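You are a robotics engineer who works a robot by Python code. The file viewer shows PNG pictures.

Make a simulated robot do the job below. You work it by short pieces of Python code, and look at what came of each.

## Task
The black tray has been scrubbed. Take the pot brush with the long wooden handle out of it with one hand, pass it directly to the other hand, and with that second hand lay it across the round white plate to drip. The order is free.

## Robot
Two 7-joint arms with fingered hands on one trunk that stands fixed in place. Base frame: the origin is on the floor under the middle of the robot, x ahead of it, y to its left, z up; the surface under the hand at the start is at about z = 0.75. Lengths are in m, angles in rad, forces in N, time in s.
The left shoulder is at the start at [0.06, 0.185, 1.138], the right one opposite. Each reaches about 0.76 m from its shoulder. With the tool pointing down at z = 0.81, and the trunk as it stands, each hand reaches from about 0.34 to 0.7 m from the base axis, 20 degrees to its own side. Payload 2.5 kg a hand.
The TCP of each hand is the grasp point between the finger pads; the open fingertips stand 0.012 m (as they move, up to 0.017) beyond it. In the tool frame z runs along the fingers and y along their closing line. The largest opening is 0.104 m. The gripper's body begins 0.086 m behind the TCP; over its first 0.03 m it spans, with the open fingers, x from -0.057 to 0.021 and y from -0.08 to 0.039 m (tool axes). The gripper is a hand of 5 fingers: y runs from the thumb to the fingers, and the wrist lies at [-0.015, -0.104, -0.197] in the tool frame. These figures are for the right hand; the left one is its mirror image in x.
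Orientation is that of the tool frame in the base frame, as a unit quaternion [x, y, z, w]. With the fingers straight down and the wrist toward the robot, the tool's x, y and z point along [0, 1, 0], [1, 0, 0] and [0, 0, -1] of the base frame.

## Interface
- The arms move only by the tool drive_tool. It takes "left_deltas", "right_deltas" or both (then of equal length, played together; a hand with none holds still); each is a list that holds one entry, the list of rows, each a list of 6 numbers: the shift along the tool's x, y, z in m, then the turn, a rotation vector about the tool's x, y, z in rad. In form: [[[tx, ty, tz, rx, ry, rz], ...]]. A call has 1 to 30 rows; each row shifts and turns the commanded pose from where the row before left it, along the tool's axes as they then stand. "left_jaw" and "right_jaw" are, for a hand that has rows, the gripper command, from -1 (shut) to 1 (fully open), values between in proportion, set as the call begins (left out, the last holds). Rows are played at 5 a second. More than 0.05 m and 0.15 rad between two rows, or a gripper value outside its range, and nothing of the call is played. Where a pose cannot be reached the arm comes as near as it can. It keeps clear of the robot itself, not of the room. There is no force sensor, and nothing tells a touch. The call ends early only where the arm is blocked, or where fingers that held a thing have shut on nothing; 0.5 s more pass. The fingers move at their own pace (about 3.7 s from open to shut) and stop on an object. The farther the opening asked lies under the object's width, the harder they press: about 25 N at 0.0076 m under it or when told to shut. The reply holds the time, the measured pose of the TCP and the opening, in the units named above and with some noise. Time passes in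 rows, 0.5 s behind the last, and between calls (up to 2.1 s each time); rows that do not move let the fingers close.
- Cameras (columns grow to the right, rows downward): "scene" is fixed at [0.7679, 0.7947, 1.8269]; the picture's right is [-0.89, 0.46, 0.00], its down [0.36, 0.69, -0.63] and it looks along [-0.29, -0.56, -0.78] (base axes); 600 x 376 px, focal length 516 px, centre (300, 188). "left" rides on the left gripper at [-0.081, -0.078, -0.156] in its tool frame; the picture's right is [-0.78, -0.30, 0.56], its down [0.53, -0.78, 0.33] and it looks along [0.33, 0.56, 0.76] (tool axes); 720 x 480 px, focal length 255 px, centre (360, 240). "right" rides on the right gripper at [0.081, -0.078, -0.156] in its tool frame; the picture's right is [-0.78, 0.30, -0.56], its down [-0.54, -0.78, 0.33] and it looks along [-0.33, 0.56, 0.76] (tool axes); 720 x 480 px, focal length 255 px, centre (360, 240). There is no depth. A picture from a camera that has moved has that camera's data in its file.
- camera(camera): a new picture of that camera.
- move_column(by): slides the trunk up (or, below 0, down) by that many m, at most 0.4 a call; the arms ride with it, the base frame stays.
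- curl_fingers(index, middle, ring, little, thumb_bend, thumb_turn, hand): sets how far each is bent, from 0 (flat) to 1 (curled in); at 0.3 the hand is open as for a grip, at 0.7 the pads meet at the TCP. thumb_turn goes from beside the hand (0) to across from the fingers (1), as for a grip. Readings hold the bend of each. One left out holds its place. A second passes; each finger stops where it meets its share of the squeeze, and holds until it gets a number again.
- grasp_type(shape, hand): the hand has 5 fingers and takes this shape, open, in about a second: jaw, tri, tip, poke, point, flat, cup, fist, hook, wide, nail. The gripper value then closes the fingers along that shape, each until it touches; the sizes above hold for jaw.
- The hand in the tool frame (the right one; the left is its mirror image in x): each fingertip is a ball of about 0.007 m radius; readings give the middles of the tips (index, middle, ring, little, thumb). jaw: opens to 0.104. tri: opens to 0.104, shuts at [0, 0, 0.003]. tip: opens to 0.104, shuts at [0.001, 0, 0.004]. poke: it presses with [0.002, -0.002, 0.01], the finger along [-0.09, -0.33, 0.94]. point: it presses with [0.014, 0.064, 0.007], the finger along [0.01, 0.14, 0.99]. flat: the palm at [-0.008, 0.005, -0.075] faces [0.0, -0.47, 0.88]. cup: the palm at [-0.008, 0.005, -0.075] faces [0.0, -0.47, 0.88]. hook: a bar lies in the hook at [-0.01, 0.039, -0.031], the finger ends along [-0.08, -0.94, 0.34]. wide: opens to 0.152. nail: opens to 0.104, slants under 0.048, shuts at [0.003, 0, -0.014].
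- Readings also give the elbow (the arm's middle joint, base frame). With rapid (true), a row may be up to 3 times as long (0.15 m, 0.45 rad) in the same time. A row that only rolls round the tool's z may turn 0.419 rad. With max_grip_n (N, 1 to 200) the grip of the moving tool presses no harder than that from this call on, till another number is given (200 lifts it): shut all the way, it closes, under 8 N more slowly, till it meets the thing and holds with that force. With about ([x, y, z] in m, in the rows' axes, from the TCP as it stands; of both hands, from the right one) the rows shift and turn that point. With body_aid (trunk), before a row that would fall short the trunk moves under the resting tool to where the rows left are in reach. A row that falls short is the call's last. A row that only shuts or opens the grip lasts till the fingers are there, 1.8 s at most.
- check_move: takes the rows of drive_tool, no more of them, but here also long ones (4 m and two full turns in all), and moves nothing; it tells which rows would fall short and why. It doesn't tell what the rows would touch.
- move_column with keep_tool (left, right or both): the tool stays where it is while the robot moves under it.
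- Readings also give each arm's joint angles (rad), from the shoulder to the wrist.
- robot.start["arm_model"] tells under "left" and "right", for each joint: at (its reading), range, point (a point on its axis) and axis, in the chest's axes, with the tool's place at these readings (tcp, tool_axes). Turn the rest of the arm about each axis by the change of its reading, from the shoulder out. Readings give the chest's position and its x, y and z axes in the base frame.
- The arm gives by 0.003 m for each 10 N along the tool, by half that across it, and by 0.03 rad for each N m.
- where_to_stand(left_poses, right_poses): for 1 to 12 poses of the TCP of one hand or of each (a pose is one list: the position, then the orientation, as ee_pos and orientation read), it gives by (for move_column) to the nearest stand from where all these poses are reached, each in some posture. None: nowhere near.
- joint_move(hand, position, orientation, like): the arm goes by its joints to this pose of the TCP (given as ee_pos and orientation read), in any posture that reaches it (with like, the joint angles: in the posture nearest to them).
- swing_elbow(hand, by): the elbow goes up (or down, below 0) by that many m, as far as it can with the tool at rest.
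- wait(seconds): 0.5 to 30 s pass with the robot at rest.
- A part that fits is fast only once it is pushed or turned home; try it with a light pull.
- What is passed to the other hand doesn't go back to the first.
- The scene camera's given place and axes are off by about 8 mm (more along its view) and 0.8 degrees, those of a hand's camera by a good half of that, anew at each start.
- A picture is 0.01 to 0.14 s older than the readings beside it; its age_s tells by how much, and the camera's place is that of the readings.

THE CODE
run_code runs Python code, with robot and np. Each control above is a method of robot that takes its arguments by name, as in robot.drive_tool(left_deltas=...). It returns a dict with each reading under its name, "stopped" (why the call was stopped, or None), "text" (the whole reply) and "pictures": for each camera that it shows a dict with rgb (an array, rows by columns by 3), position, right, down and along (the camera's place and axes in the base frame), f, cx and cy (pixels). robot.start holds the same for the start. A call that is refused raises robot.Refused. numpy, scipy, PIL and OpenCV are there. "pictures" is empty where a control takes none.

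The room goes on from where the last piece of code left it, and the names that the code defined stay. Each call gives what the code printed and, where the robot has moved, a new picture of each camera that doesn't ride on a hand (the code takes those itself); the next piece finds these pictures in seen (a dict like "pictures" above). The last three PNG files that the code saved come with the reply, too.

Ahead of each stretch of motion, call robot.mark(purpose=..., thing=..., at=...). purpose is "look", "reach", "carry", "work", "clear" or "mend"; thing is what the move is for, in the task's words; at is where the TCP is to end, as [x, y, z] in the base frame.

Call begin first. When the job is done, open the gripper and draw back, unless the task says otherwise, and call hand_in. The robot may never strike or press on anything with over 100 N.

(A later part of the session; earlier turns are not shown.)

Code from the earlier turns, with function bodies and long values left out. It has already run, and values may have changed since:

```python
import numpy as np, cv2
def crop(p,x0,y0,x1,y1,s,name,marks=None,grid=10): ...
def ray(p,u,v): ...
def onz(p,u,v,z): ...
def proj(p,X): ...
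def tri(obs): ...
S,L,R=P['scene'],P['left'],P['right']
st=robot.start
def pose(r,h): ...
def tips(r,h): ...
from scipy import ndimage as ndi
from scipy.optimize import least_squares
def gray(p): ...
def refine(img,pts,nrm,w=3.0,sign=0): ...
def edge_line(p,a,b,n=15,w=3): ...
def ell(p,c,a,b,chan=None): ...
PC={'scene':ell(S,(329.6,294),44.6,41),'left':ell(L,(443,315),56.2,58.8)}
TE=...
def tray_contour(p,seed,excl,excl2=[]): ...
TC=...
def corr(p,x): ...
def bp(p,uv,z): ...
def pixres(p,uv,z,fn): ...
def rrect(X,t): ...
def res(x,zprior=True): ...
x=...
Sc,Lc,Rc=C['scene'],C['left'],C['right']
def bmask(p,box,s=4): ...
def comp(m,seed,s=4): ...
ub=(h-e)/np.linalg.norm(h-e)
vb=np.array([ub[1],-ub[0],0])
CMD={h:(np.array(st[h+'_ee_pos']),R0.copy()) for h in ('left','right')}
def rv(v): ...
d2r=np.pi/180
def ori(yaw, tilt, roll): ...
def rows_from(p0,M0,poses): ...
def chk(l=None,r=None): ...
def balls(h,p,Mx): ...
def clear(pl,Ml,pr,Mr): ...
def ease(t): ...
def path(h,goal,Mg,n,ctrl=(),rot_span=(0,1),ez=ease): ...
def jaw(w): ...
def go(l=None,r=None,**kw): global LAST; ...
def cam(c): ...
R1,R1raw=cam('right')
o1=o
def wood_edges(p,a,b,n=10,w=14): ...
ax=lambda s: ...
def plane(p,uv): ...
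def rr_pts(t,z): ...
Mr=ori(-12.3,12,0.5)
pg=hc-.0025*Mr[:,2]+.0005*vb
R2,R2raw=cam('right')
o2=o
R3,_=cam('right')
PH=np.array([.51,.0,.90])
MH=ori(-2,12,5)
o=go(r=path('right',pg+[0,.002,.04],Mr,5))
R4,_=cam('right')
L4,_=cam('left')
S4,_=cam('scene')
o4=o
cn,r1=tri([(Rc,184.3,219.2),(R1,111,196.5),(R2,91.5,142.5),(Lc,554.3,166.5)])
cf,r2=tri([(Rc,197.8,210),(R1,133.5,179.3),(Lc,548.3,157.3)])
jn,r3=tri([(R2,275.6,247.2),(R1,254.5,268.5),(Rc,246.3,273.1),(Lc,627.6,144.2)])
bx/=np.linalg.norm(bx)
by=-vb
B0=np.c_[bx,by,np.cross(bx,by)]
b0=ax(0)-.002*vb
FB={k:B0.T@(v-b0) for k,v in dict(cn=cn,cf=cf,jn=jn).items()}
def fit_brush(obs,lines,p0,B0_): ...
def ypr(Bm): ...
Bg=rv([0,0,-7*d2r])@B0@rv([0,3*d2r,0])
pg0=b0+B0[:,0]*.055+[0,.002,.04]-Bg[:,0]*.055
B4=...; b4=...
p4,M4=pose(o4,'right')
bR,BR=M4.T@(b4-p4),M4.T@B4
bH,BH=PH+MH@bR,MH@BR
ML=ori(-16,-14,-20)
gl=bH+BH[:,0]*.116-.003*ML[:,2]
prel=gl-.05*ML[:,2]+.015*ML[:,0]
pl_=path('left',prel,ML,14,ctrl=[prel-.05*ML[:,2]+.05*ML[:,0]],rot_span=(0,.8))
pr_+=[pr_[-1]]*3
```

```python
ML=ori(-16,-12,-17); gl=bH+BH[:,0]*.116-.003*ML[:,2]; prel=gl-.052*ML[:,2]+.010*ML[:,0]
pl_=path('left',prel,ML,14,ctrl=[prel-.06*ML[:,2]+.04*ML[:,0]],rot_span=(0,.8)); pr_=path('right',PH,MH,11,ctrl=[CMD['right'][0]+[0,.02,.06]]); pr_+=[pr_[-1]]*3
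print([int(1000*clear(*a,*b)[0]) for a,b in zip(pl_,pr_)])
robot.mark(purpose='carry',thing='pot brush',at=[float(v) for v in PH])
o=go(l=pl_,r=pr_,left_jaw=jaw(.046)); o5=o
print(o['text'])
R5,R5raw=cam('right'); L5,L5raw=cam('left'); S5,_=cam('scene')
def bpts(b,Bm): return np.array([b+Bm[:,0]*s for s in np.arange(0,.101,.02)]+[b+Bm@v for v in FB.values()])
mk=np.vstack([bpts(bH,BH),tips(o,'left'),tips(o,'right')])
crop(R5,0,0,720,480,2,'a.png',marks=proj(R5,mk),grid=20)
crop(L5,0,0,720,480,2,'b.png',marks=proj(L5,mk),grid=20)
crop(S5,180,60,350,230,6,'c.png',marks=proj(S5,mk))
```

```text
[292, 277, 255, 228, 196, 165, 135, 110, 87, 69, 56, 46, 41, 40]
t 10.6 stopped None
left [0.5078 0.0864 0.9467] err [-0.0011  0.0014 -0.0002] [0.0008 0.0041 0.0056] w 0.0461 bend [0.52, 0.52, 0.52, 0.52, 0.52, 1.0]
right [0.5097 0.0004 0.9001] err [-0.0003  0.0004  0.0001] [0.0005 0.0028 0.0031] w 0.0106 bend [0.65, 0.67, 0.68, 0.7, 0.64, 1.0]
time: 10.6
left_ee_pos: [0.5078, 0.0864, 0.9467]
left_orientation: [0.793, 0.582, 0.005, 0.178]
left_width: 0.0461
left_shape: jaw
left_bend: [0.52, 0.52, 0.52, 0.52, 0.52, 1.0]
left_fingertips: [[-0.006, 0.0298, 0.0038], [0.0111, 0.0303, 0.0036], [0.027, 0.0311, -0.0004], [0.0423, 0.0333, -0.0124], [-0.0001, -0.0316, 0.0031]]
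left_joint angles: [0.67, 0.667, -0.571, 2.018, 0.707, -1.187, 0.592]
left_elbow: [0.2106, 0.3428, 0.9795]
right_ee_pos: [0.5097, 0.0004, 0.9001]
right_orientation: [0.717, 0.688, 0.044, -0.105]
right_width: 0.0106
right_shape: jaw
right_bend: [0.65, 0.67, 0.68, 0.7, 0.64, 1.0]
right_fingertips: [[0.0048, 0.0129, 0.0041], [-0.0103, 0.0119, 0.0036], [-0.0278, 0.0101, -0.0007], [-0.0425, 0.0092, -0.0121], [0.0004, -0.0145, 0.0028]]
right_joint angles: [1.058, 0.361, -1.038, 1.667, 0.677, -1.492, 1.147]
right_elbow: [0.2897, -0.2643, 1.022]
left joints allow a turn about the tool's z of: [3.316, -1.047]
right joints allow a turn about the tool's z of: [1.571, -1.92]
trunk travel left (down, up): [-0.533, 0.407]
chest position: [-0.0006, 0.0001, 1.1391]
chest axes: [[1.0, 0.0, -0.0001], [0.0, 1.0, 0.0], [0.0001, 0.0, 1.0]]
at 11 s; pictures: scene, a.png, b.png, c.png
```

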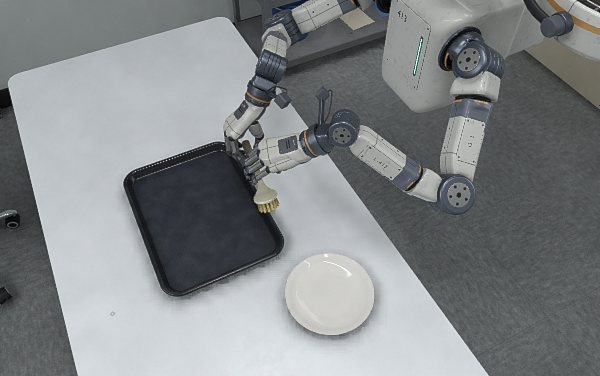

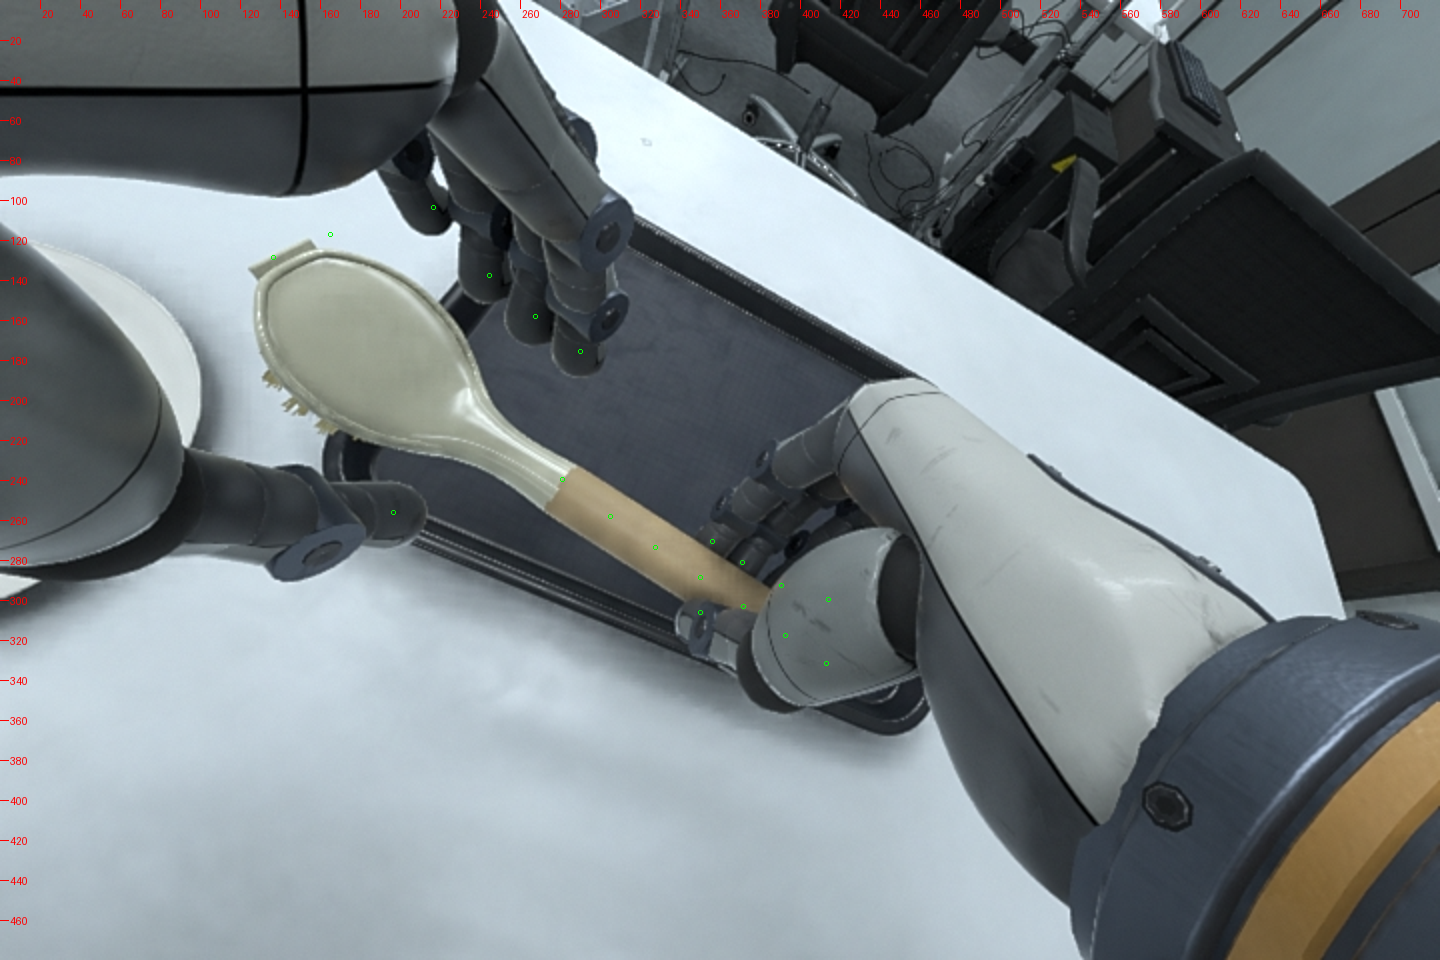

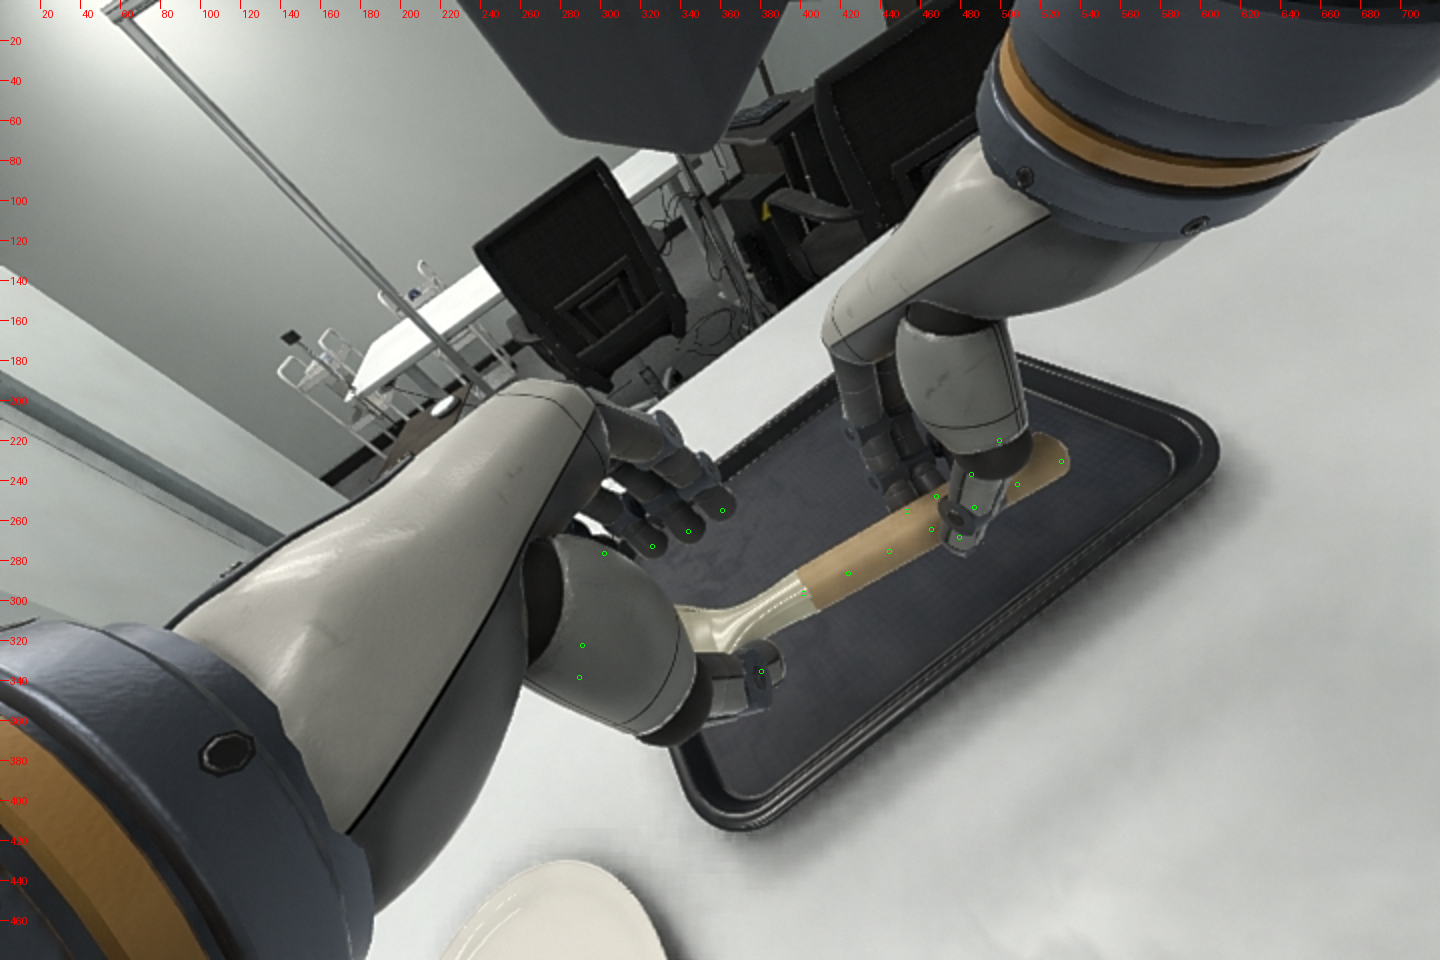

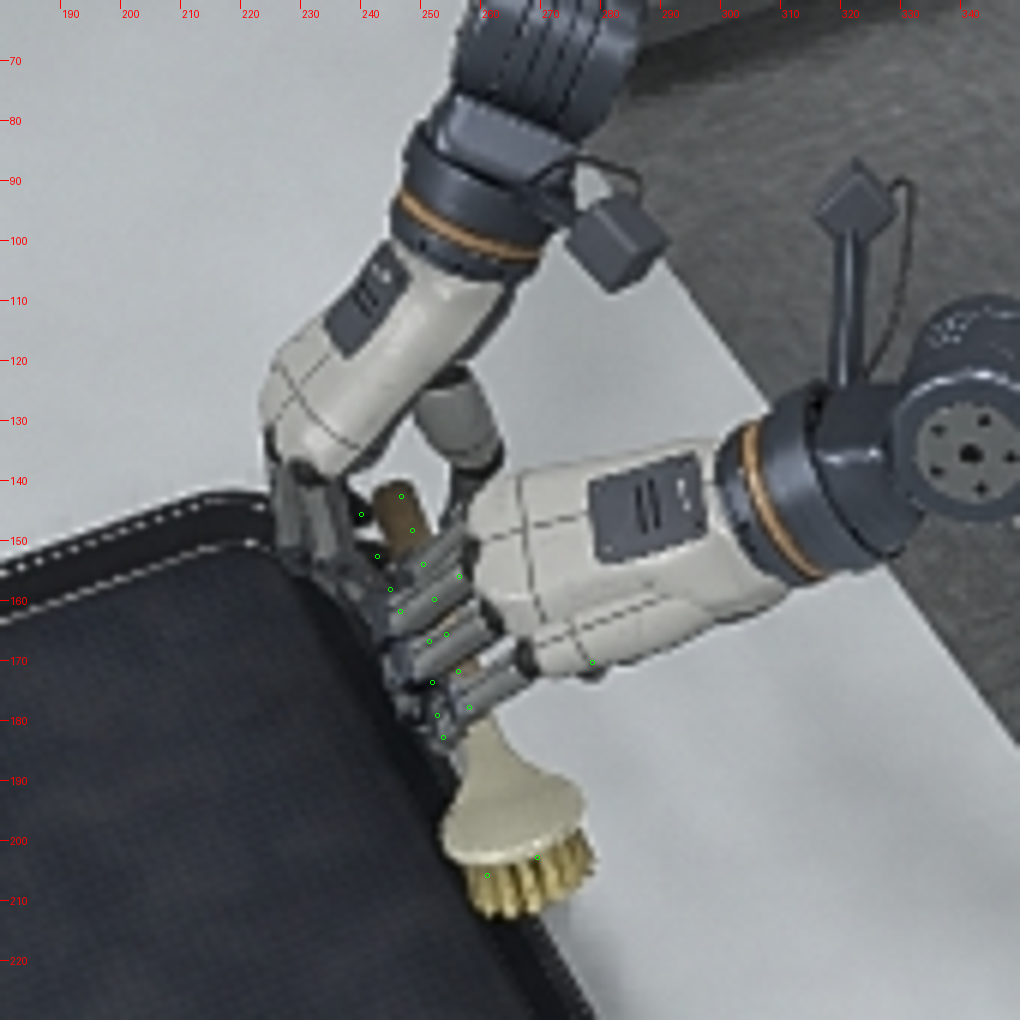

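```python
b5,B5=fit_brush([(R5,'cn',(124.5,134)),(R5,'cf',(155,120)),(R5,'jn',(280.5,244)),(L5,'jn',(402.5,295.5))],[(R5,.08,.115,22),(L5,.08,.112,22)],bH,BH)
print(b5,ypr(B5),b5+B5[:,0]*.116,bH+BH[:,0]*.116)
print(tri([(R5,280.5,244),(L5,402.5,295.5)]),tri([(R5raw,280.5,244),(L5raw,402.5,295.5)]))
print('left index',tri([(R5,288.5,176),(L5,360,252.5)]),tips(o5,'left')[0])
print('left middle',tri([(R5,264.5,160.5),(L5,344,263.5)]),tips(o5,'left')[1])
print('left ring',tri([(R5,241.5,139.5),(L5,325.5,270.5)]),tips(o5,'left')[2])
p5,M5=pose(o5,'right'); print(M5.T@(b5+B5[:,0]*.055-p5))
mk=np.vstack([bpts(b5,B5),tips(o,'left'),tips(o,'right')])
crop(R5,100,80,420,340,4,'a.png',marks=proj(R5,mk),grid=20)
crop(L5,300,190,560,370,5,'b.png',marks=proj(L5,mk),grid=20)
```

```text
res [ 0.1 -0.1 -0.2  0.1 -0.  -1.4  0.3 -0.9  0.1  0.1  0.1  0.2  0.2  0.1
 -0.  -0.   0.1  0.2  0.3  0.4]
[ 0.4929 -0.0554  0.9104] [-9.6 -1.9  9. ] [0.5123 0.0589 0.9066] [0.5176 0.0604 0.8975]
(array([0.513 , 0.0641, 0.908 ]), [array([-0.6, -0.7]), array([ 0.7, -0.2])]) (array([0.5125, 0.0643, 0.9029]), [array([0.7, 0.8]), array([-0.8,  0.2])])
left index (array([0.5282, 0.0713, 0.9611]), [array([-0.2, -0.3]), array([ 0.2, -0. ])]) [0.5342 0.0721 0.9529]
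left middle (array([0.5319, 0.086 , 0.9586]), [array([-0.3, -0.6]), array([0.4, 0. ])]) [0.5401 0.0878 0.9499]
left ring (array([0.5361, 0.1005, 0.9603]), [array([-0.7, -1.3]), array([0.8, 0.1])]) [0.5451 0.1035 0.9507]
[-0.0002 -0.0083 -0.008 ]
at 11 s; pictures: a.png, b.png
```

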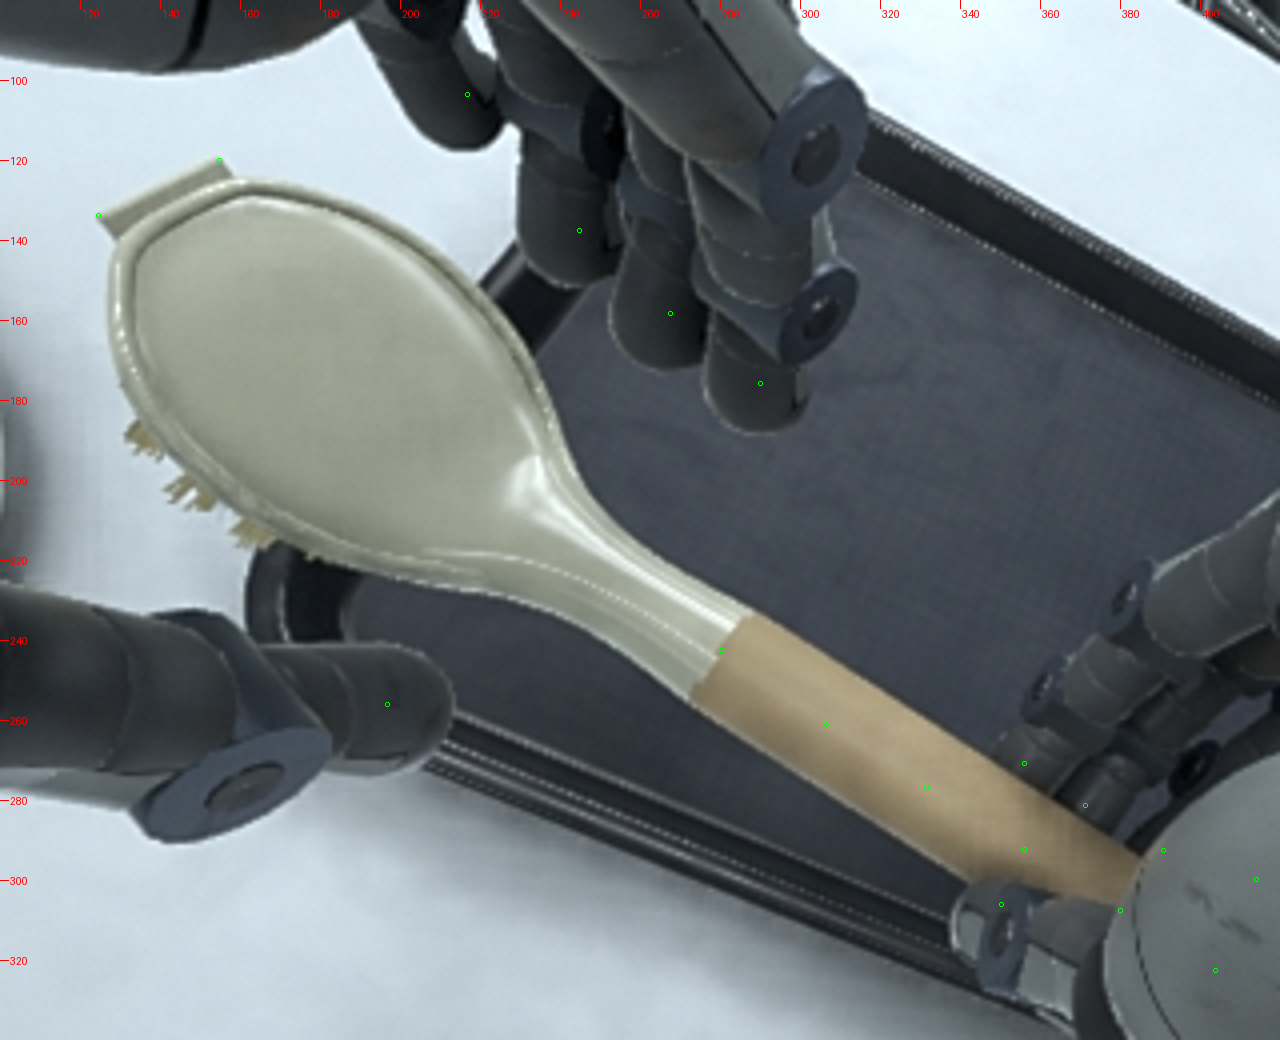

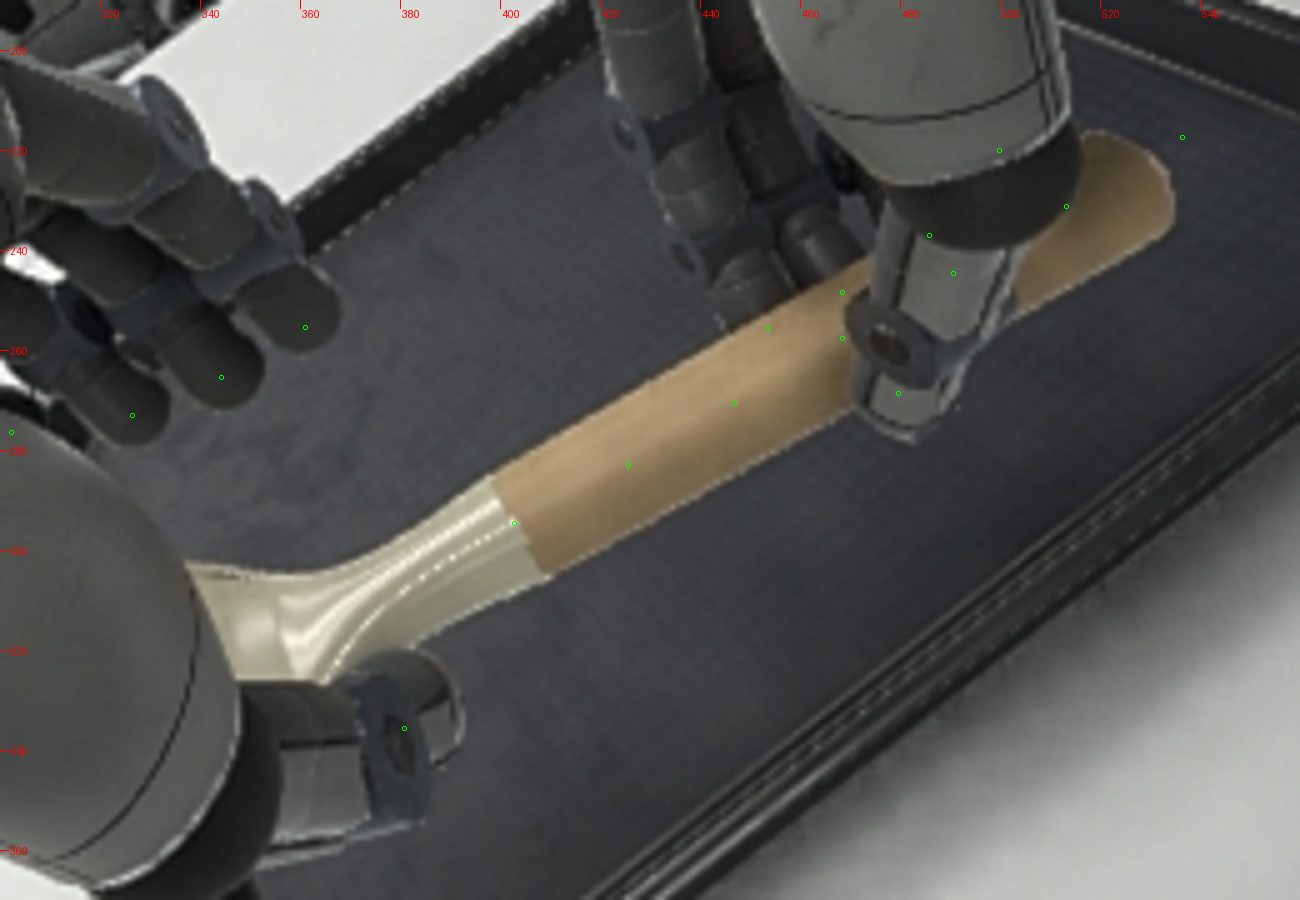

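```python
def rr_dense(t,z,step=.012):
    cx,cy,yaw,a,b,r=t; out=[]
    for k,(sx,sy) in enumerate([(1,1),(-1,1),(-1,-1),(1,-1)]):
        for th in np.linspace(0,np.pi/2,20)+k*np.pi/2: out.append([sx*(a-r)+r*np.cos(th),sy*(b-r)+r*np.sin(th),0])
    out=np.array(out+out[:1]); al=np.r_[0,np.cumsum(np.linalg.norm(np.diff(out,axis=0),axis=1))]
    s=np.arange(0,al[-1],step); out=np.c_[[np.interp(s,al,out[:,i]) for i in range(3)]].T
    return out@rv([0,0,yaw]).T+[cx,cy,z]
def tray_auto(p):
    X=rr_dense(x[22:28],x[28]); uv=proj(p,X); t=np.roll(uv,-1,0)-np.roll(uv,1,0); t/=np.linalg.norm(t,axis=1)[:,None]; n=np.c_[-t[:,1],t[:,0]]
    c=proj(p,X.mean(0)); n*=np.sign(np.sum(n*(uv-c),1))[:,None]
    g=gray(p); ok=(uv[:,0]>12)&(uv[:,0]<708)&(uv[:,1]>12)&(uv[:,1]<468)&((X-p['position'])@p['along']>.03)
    q=refine(g,uv[ok],n[ok],4.5,1); n=n[ok]
    f=lambda xy:ndi.map_coordinates(g,[xy[:,1]-.5,xy[:,0]-.5],order=1)
    good=(f(q+3*n)>125)&(f(q-3*n)<95)&(np.linalg.norm(q-uv[ok],axis=1)<4.2)
    return q[good]
V=[dict(c='scene',p=S,o=st,tc=TC['scene'],pc=PC['scene'],te=TE['scene'],mark=(112.5,313.7),tips=[('right',0,(203,116.8)),('right',4,(250,98.5)),('left',2,(323.8,214)),('left',3,(330.5,213))],br={}),
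dict(c='left',p=L,o=st,tc=TC['left'],pc=PC['left'],te=TE['left'],mark=(419.5,116.5),tips=[('left',0,(350,225)),('left',1,(335,235.7)),('left',2,(318.5,243.6))],br=dict(cn=(554.3,166.5),cf=(548.3,157.3),jn=(627.6,144.2))),
dict(c='right',p=R,o=st,tc=TC['right'],te=TE['right'],mark=(255.3,78.5),tips=[('right',0,(371,225.5)),('right',1,(386,236)),('right',2,(402.7,244.2))],br=dict(cn=(184.3,219.2),cf=(197.8,210),jn=(246.3,273.1))),
dict(c='right',p=R1raw,o=o1,tc=tray_auto(R1),te={'far':edge_line(R1,(280,5),(595,170))},tips=[('right',0,(359.5,257.3)),('right',1,(375.5,268.5)),('right',2,(394,276.5))],br=dict(cn=(111,196.5),cf=(133.5,179.3),jn=(254.5,268.5))),
dict(c='right',p=R2raw,o=o2,tc=tray_auto(R2),te={},tips=[],br=dict(cn=(91.5,142.5),jn=(275.6,247.2))),
dict(c='right',p=R5raw,o=o5,tc=tray_auto(R5),te={'far':edge_line(R5,(270,18),(420,111))},mark=(323.5,71.3),tips=[('left',0,(288.5,176)),('left',1,(264.5,160)),('left',2,(241.5,139.5)),('left',3,(215,106))],br={}),
dict(c='left',p=L5raw,o=o5,tc=tray_auto(L5),te={'far':edge_line(L5,(335,199),(405,152),8)},tips=[('left',0,(360,252.5)),('left',1,(344.3,263.5)),('left',2,(326,271))],br={})]
print([len(v['tc']) for v in V])
cams=['scene','left','right']
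def res2(y):
    zt,xn,xf,ya=y[18:22]; tray=y[22:28]; zr=y[28]; pl=y[29:33]; br=dict(zip(['cn','cf','jn'],y[33:42].reshape(3,3))); mk=np.r_[y[42:44],zt]; dv=y[44:].reshape(-1,6)
    r=[y[0:3]/[.006,.006,.012],y[3:6]/.01,y[6:9]/.003,y[9:12]/.006,y[12:15]/.003,y[15:18]/.006,[(zt-.75)/.004],dv/[.0006,.0006,.0006,.002,.002,.002]]
    for v,d in zip(V,dv):
        i=cams.index(v['c']); p0=corr(v['p'],y[6*i:6*i+6]); p=corr(p0,d)
        r.append(pixres(p,v['tc'],zr,lambda X:rrect(X,tray))/2.5)
        if 'pc' in v: r.append(pixres(p,v['pc'],pl[3],lambda X:np.hypot(X[:,0]-pl[0],X[:,1]-pl[1])-pl[2])/1.2)
        for k,uv in v['te'].items(): r.append(pixres(p,uv,zt,lambda X:X[:,0]+ya*X[:,1]-(xn if k=='near' else xf))/1.5)
        if 'mark' in v: r.append((proj(p,mk)-v['mark'])/.5)
        for k,uv in v['br'].items(): r.append((proj(p,br[k])-uv)/.6)
        for h,j,uv in v['tips']: r.append((proj(p0 if h==v['c'] else p,tips(v['o'],h)[j])-uv)/1.2)
    return np.concatenate([np.ravel(a) for a in r])
y0=np.r_[x[:33],cn,cf,jn,x[39:41],np.zeros(6*len(V))]
s2=least_squares(res2,y0,loss='soft_l1',x_scale=.01); y=s2.x
print(s2.cost,len(s2.fun)); print(y[:18].reshape(3,6)); print('table',y[18:22]); print('tray',y[22:29]); print('plate',y[29:33]); print(y[33:42].reshape(3,3)); print(y[44:].reshape(-1,6))
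CAL={c:y[6*i:6*i+6].copy() for i,c in enumerate(cams)}
R5=corr(R5raw,CAL['right']); L5=corr(L5raw,CAL['left'])
R5b=corr(R5,y[44:].reshape(-1,6)[5]); L5b=corr(L5,y[44:].reshape(-1,6)[6])
for a,b in((R5,L5),(R5b,L5b)):
    print('junction',tri([(a,280.3,244),(b,403.5,295)]))
    print('left index',tri([(a,288.5,176),(b,360,252.5)])[0],tips(o5,'left')[0])
    print('left ring',tri([(a,241.5,139.5),(b,326,271)])[0],tips(o5,'left')[2])
```

```text
[55, 74, 87, 48, 26, 35, 36]
145.93907629892078 700
[[-0.0105 -0.0011  0.0145 -0.0099 -0.0042 -0.0037]
 [-0.0013 -0.0023  0.0056 -0.0098 -0.0022 -0.0031]
 [ 0.0019 -0.0021  0.0047 -0.002  -0.0041  0.0058]]
table [0.7497 0.2717 1.0202 0.0034]
tray [ 0.6539 -0.0051 -0.0064  0.1536  0.2038  0.05    0.7711]
plate [0.4754 0.3368 0.0997 0.7698]
[[ 0.575   0.0678  0.8098]
 [ 0.5931  0.0638  0.8091]
 [ 0.5618 -0.0266  0.7761]]
[[-0.0001 -0.      0.     -0.0003 -0.0002 -0.0001]
 [-0.     -0.0002  0.0003 -0.0007  0.0003 -0.0005]
 [-0.0002  0.0001 -0.     -0.0028 -0.0009 -0.001 ]
 [ 0.0003 -0.0001  0.0008 -0.001   0.0009 -0.0007]
 [-0.0001 -0.0003 -0.0001 -0.0005 -0.0013  0.0002]
 [ 0.0002  0.003  -0.0005  0.0161  0.0012  0.0054]
 [-0.0001  0.0001 -0.0001 -0.0002 -0.0008  0.0001]]
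junction (array([0.5165, 0.0638, 0.9012]), [array([0.2, 0.2]), array([-0.2,  0. ])])
left index [0.5336 0.0718 0.9551] [0.5342 0.0721 0.9529]
left ring [0.5426 0.1027 0.9533] [0.5451 0.1035 0.9507]
junction (array([0.5173, 0.064 , 0.9   ]), [array([0., 0.]), array([-0.,  0.])])
left index [0.534  0.0719 0.9545] [0.5342 0.0721 0.9529]
left ring [0.5433 0.1031 0.9527] [0.5451 0.1035 0.9507]
at 11 s; pictures: none, as the robot has not moved
```

```python
J5=np.array([.5172,.064,.899]); dB=rv([0,0,-9*d2r])@np.array([0,1,.03])
gl=J5-.007*dB-.002*ML[:,2]
robot.mark(purpose='reach',thing='pot brush',at=[float(v) for v in gl])
pl_=path('left',gl,ML,6,ctrl=[gl-.03*ML[:,2]])
print([int(1000*clear(*a,PH,MH)[0]) for a in pl_])
o=go(l=pl_); o6=o
R6,R6raw=cam('right'); L6,L6raw=cam('left'); S6,_=cam('scene')
mk=np.vstack([J5,tips(o,'left'),tips(o,'right'),pose(o,'left')[0]])
crop(R6,100,80,420,340,4,'a.png',marks=proj(R6,mk),grid=20)
crop(L6,260,170,560,390,5,'b.png',marks=proj(L6,mk),grid=20)
crop(S6,180,60,350,230,6,'c.png',marks=proj(S6,mk))
```

```text
[39, 37, 35, 25, 20, 18]
t 12.2 stopped None
left [0.514  0.0584 0.9012] err [-0.0017  0.0008  0.0005] [ 0.002   0.0027 -0.0042] w 0.0461 bend [0.52, 0.52, 0.52, 0.52, 0.52, 1.0]
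right [0.5097 0.0004 0.9   ] err [-0.0003  0.0004  0.    ] [0.0005 0.0028 0.0031] w 0.0106 bend [0.65, 0.66, 0.67, 0.7, 0.64, 1.0]
at 12 s; pictures: scene, a.png, b.png, c.png
```

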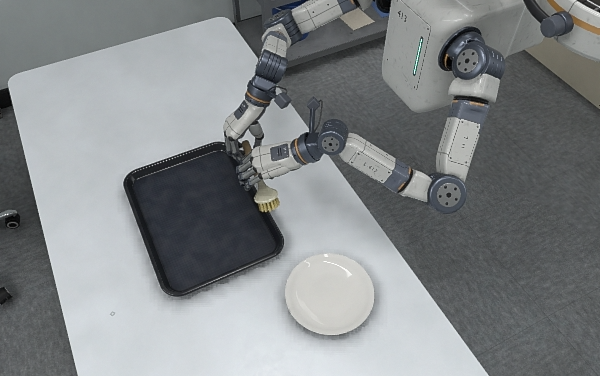

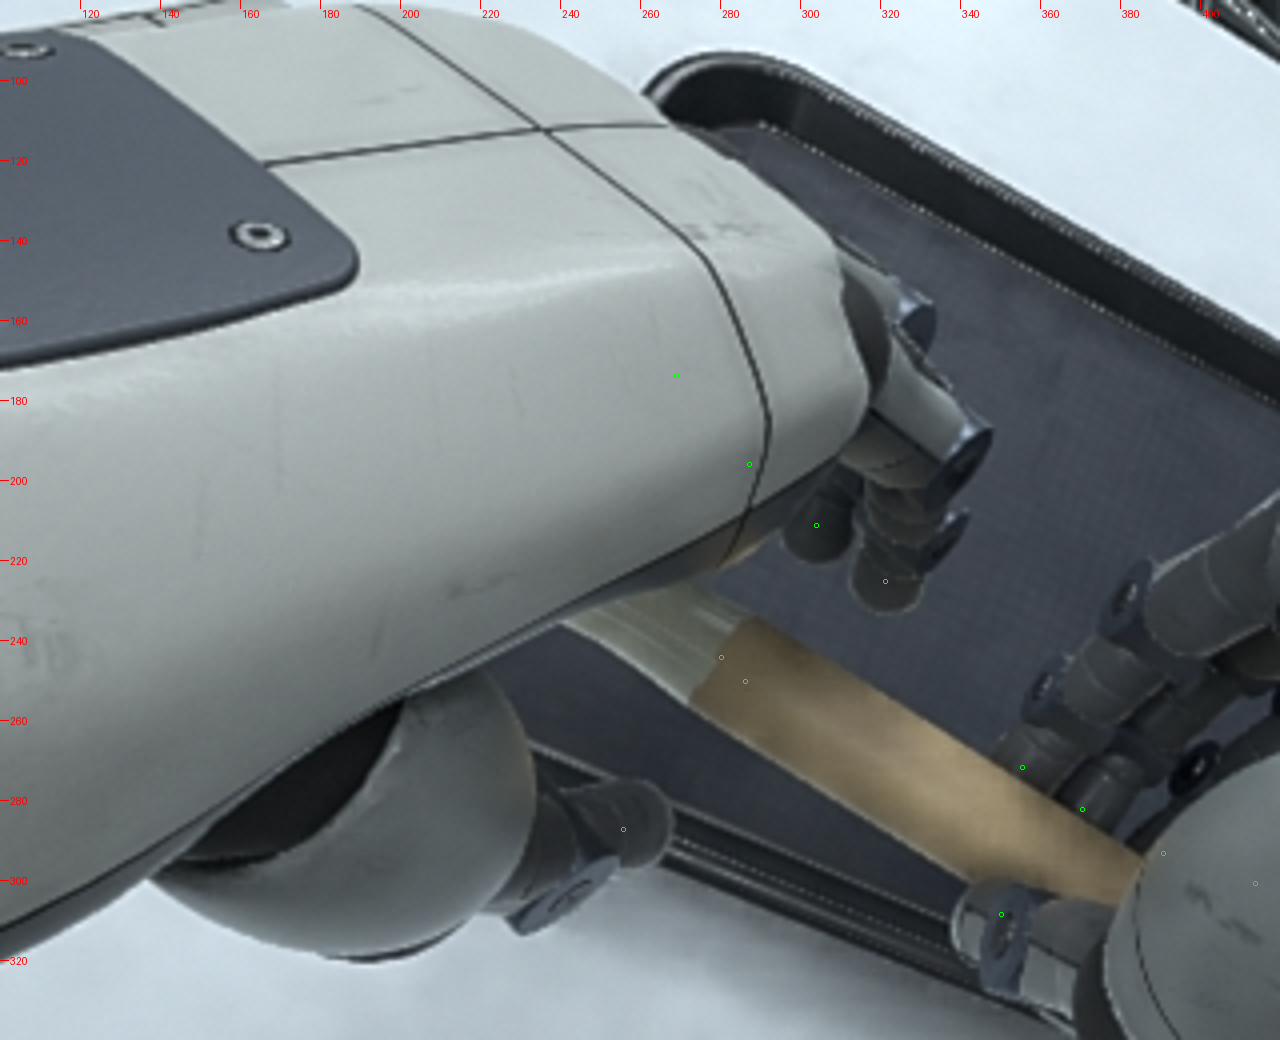

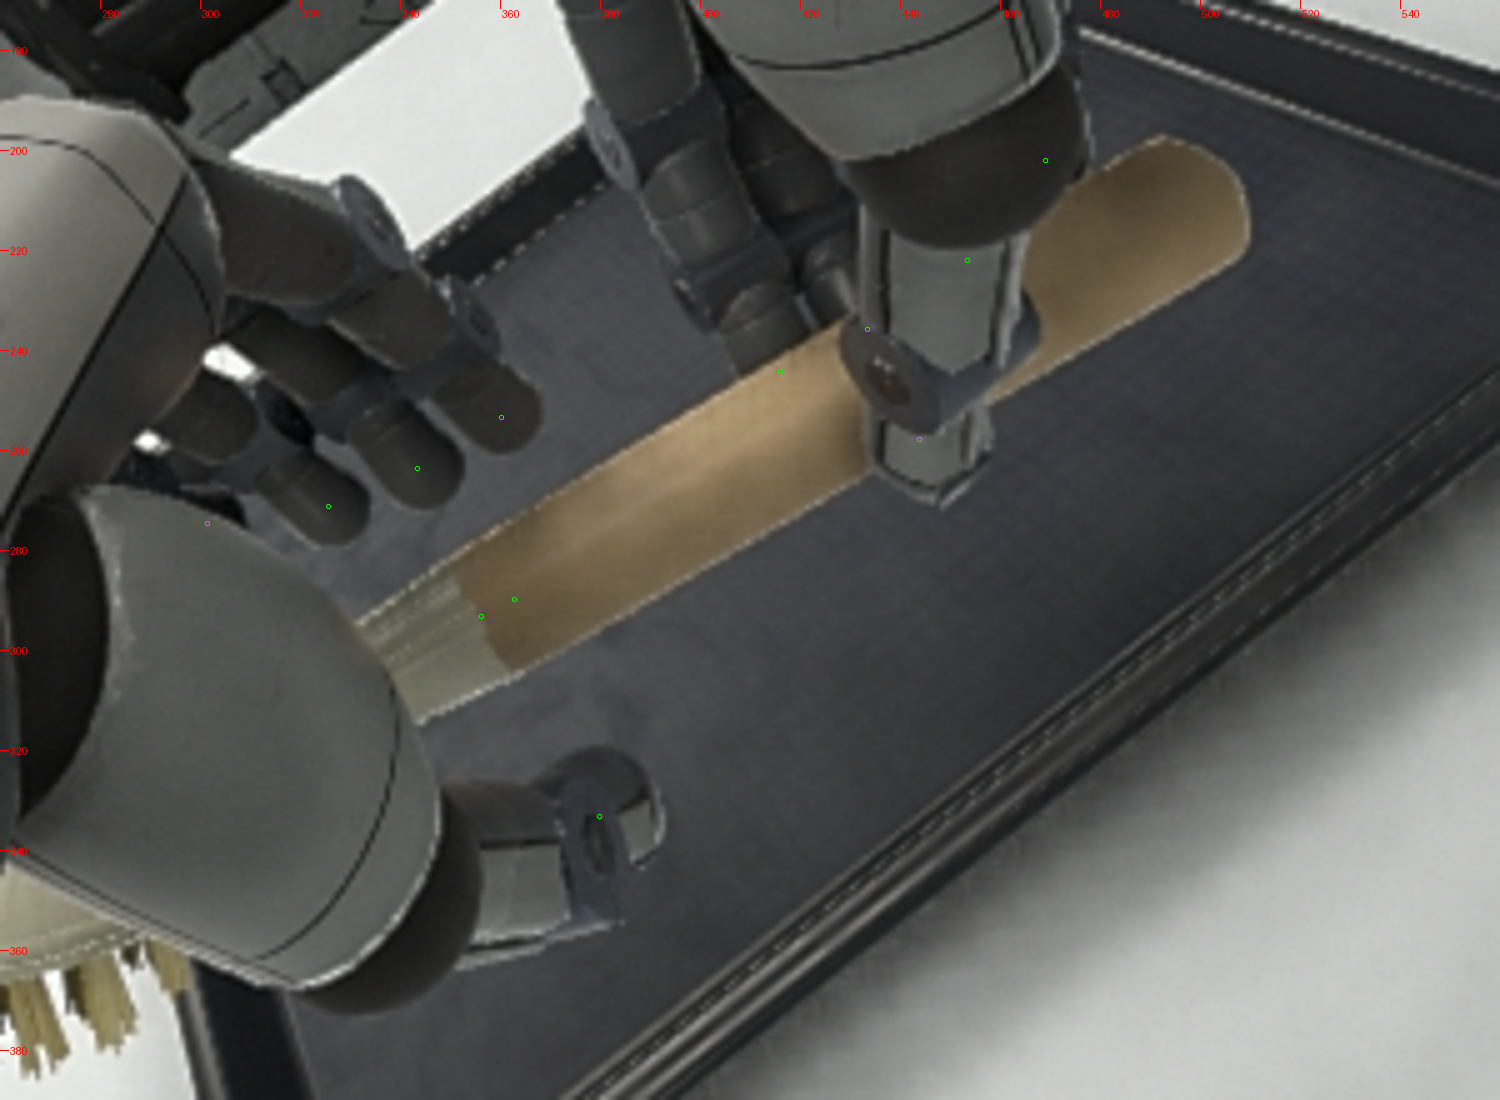

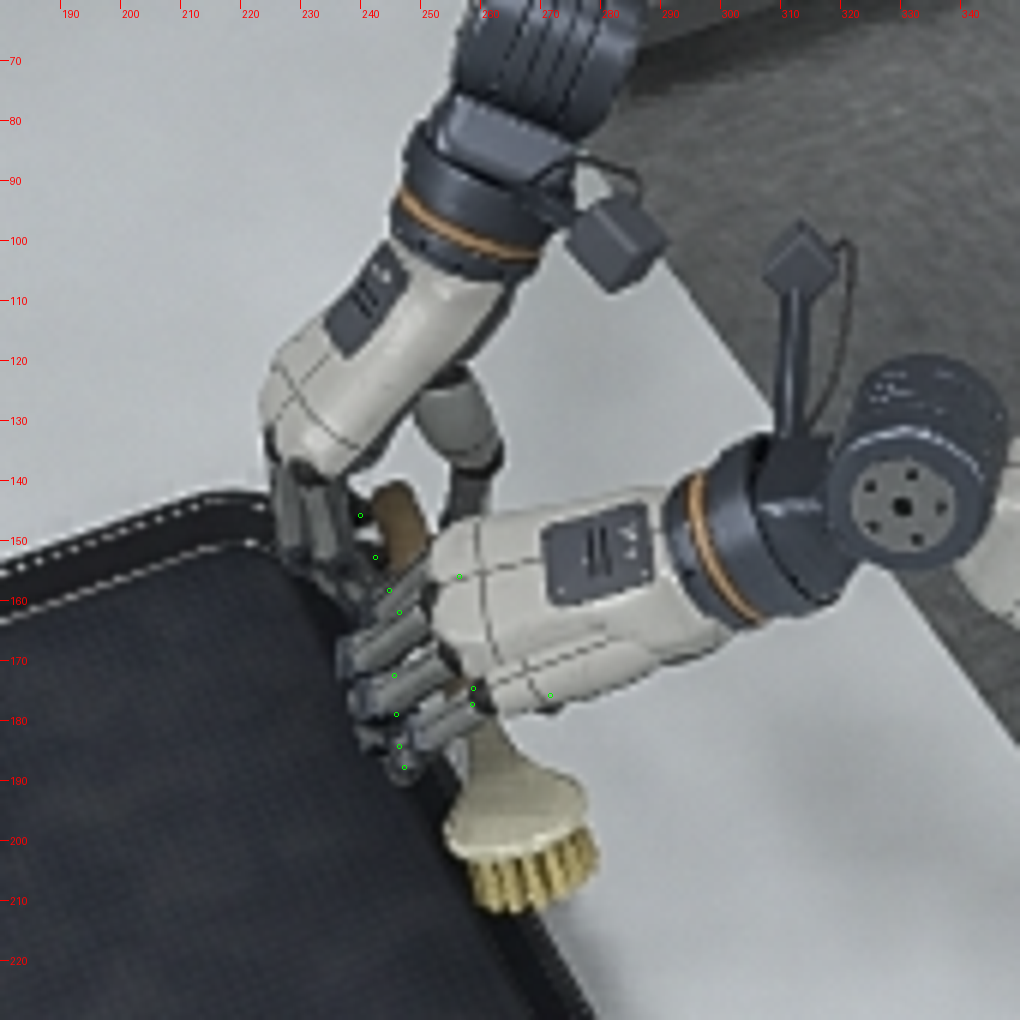

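```python
gl2=gl+.002*ML[:,1]+.0005*ML[:,2]
robot.mark(purpose='reach',thing='pot brush',at=[float(v) for v in gl2])
o=go(l=[(gl2,ML)]*9,left_jaw=-1,max_grip_n=25); o7=o
print(o['left_fingertips'],o['right_fingertips'])
R7,R7raw=cam('right'); L7,L7raw=cam('left'); S7,_=cam('scene')
mk=np.vstack([J5,tips(o,'left'),tips(o,'right'),pose(o,'left')[0]])
crop(R7,100,80,420,340,4,'a.png',marks=proj(R7,mk),grid=20)
crop(L7,230,170,530,410,5,'b.png',marks=proj(L7,mk),grid=20)
crop(S7,180,60,350,230,6,'c.png',marks=proj(S7,mk))
```

```text
t 14.6 stopped None
left [0.5157 0.0591 0.8994] err [-0.0019  0.0021 -0.0014] [ 0.0051  0.002  -0.0066] w 0.0129 bend [0.65, 0.69, 0.7, 0.68, 0.63, 1.0]
right [0.5098 0.0006 0.9019] err [-0.0002  0.0006  0.0019] [0.0005 0.0028 0.0031] w 0.0107 bend [0.66, 0.67, 0.68, 0.7, 0.64, 1.0]
[[-0.0055, 0.0149, 0.0026], [0.0113, 0.009, 0.0024], [0.0264, 0.0074, 0.0012], [0.0415, 0.0123, -0.0119], [-0.0009, -0.0147, 0.0024]] [[0.0048, 0.0129, 0.0041], [-0.0103, 0.0119, 0.0036], [-0.0274, 0.0105, 0.0004], [-0.0425, 0.0092, -0.0121], [-0.0009, -0.016, 0.0027]]
at 15 s; pictures: scene, a.png, b.png, c.png
```

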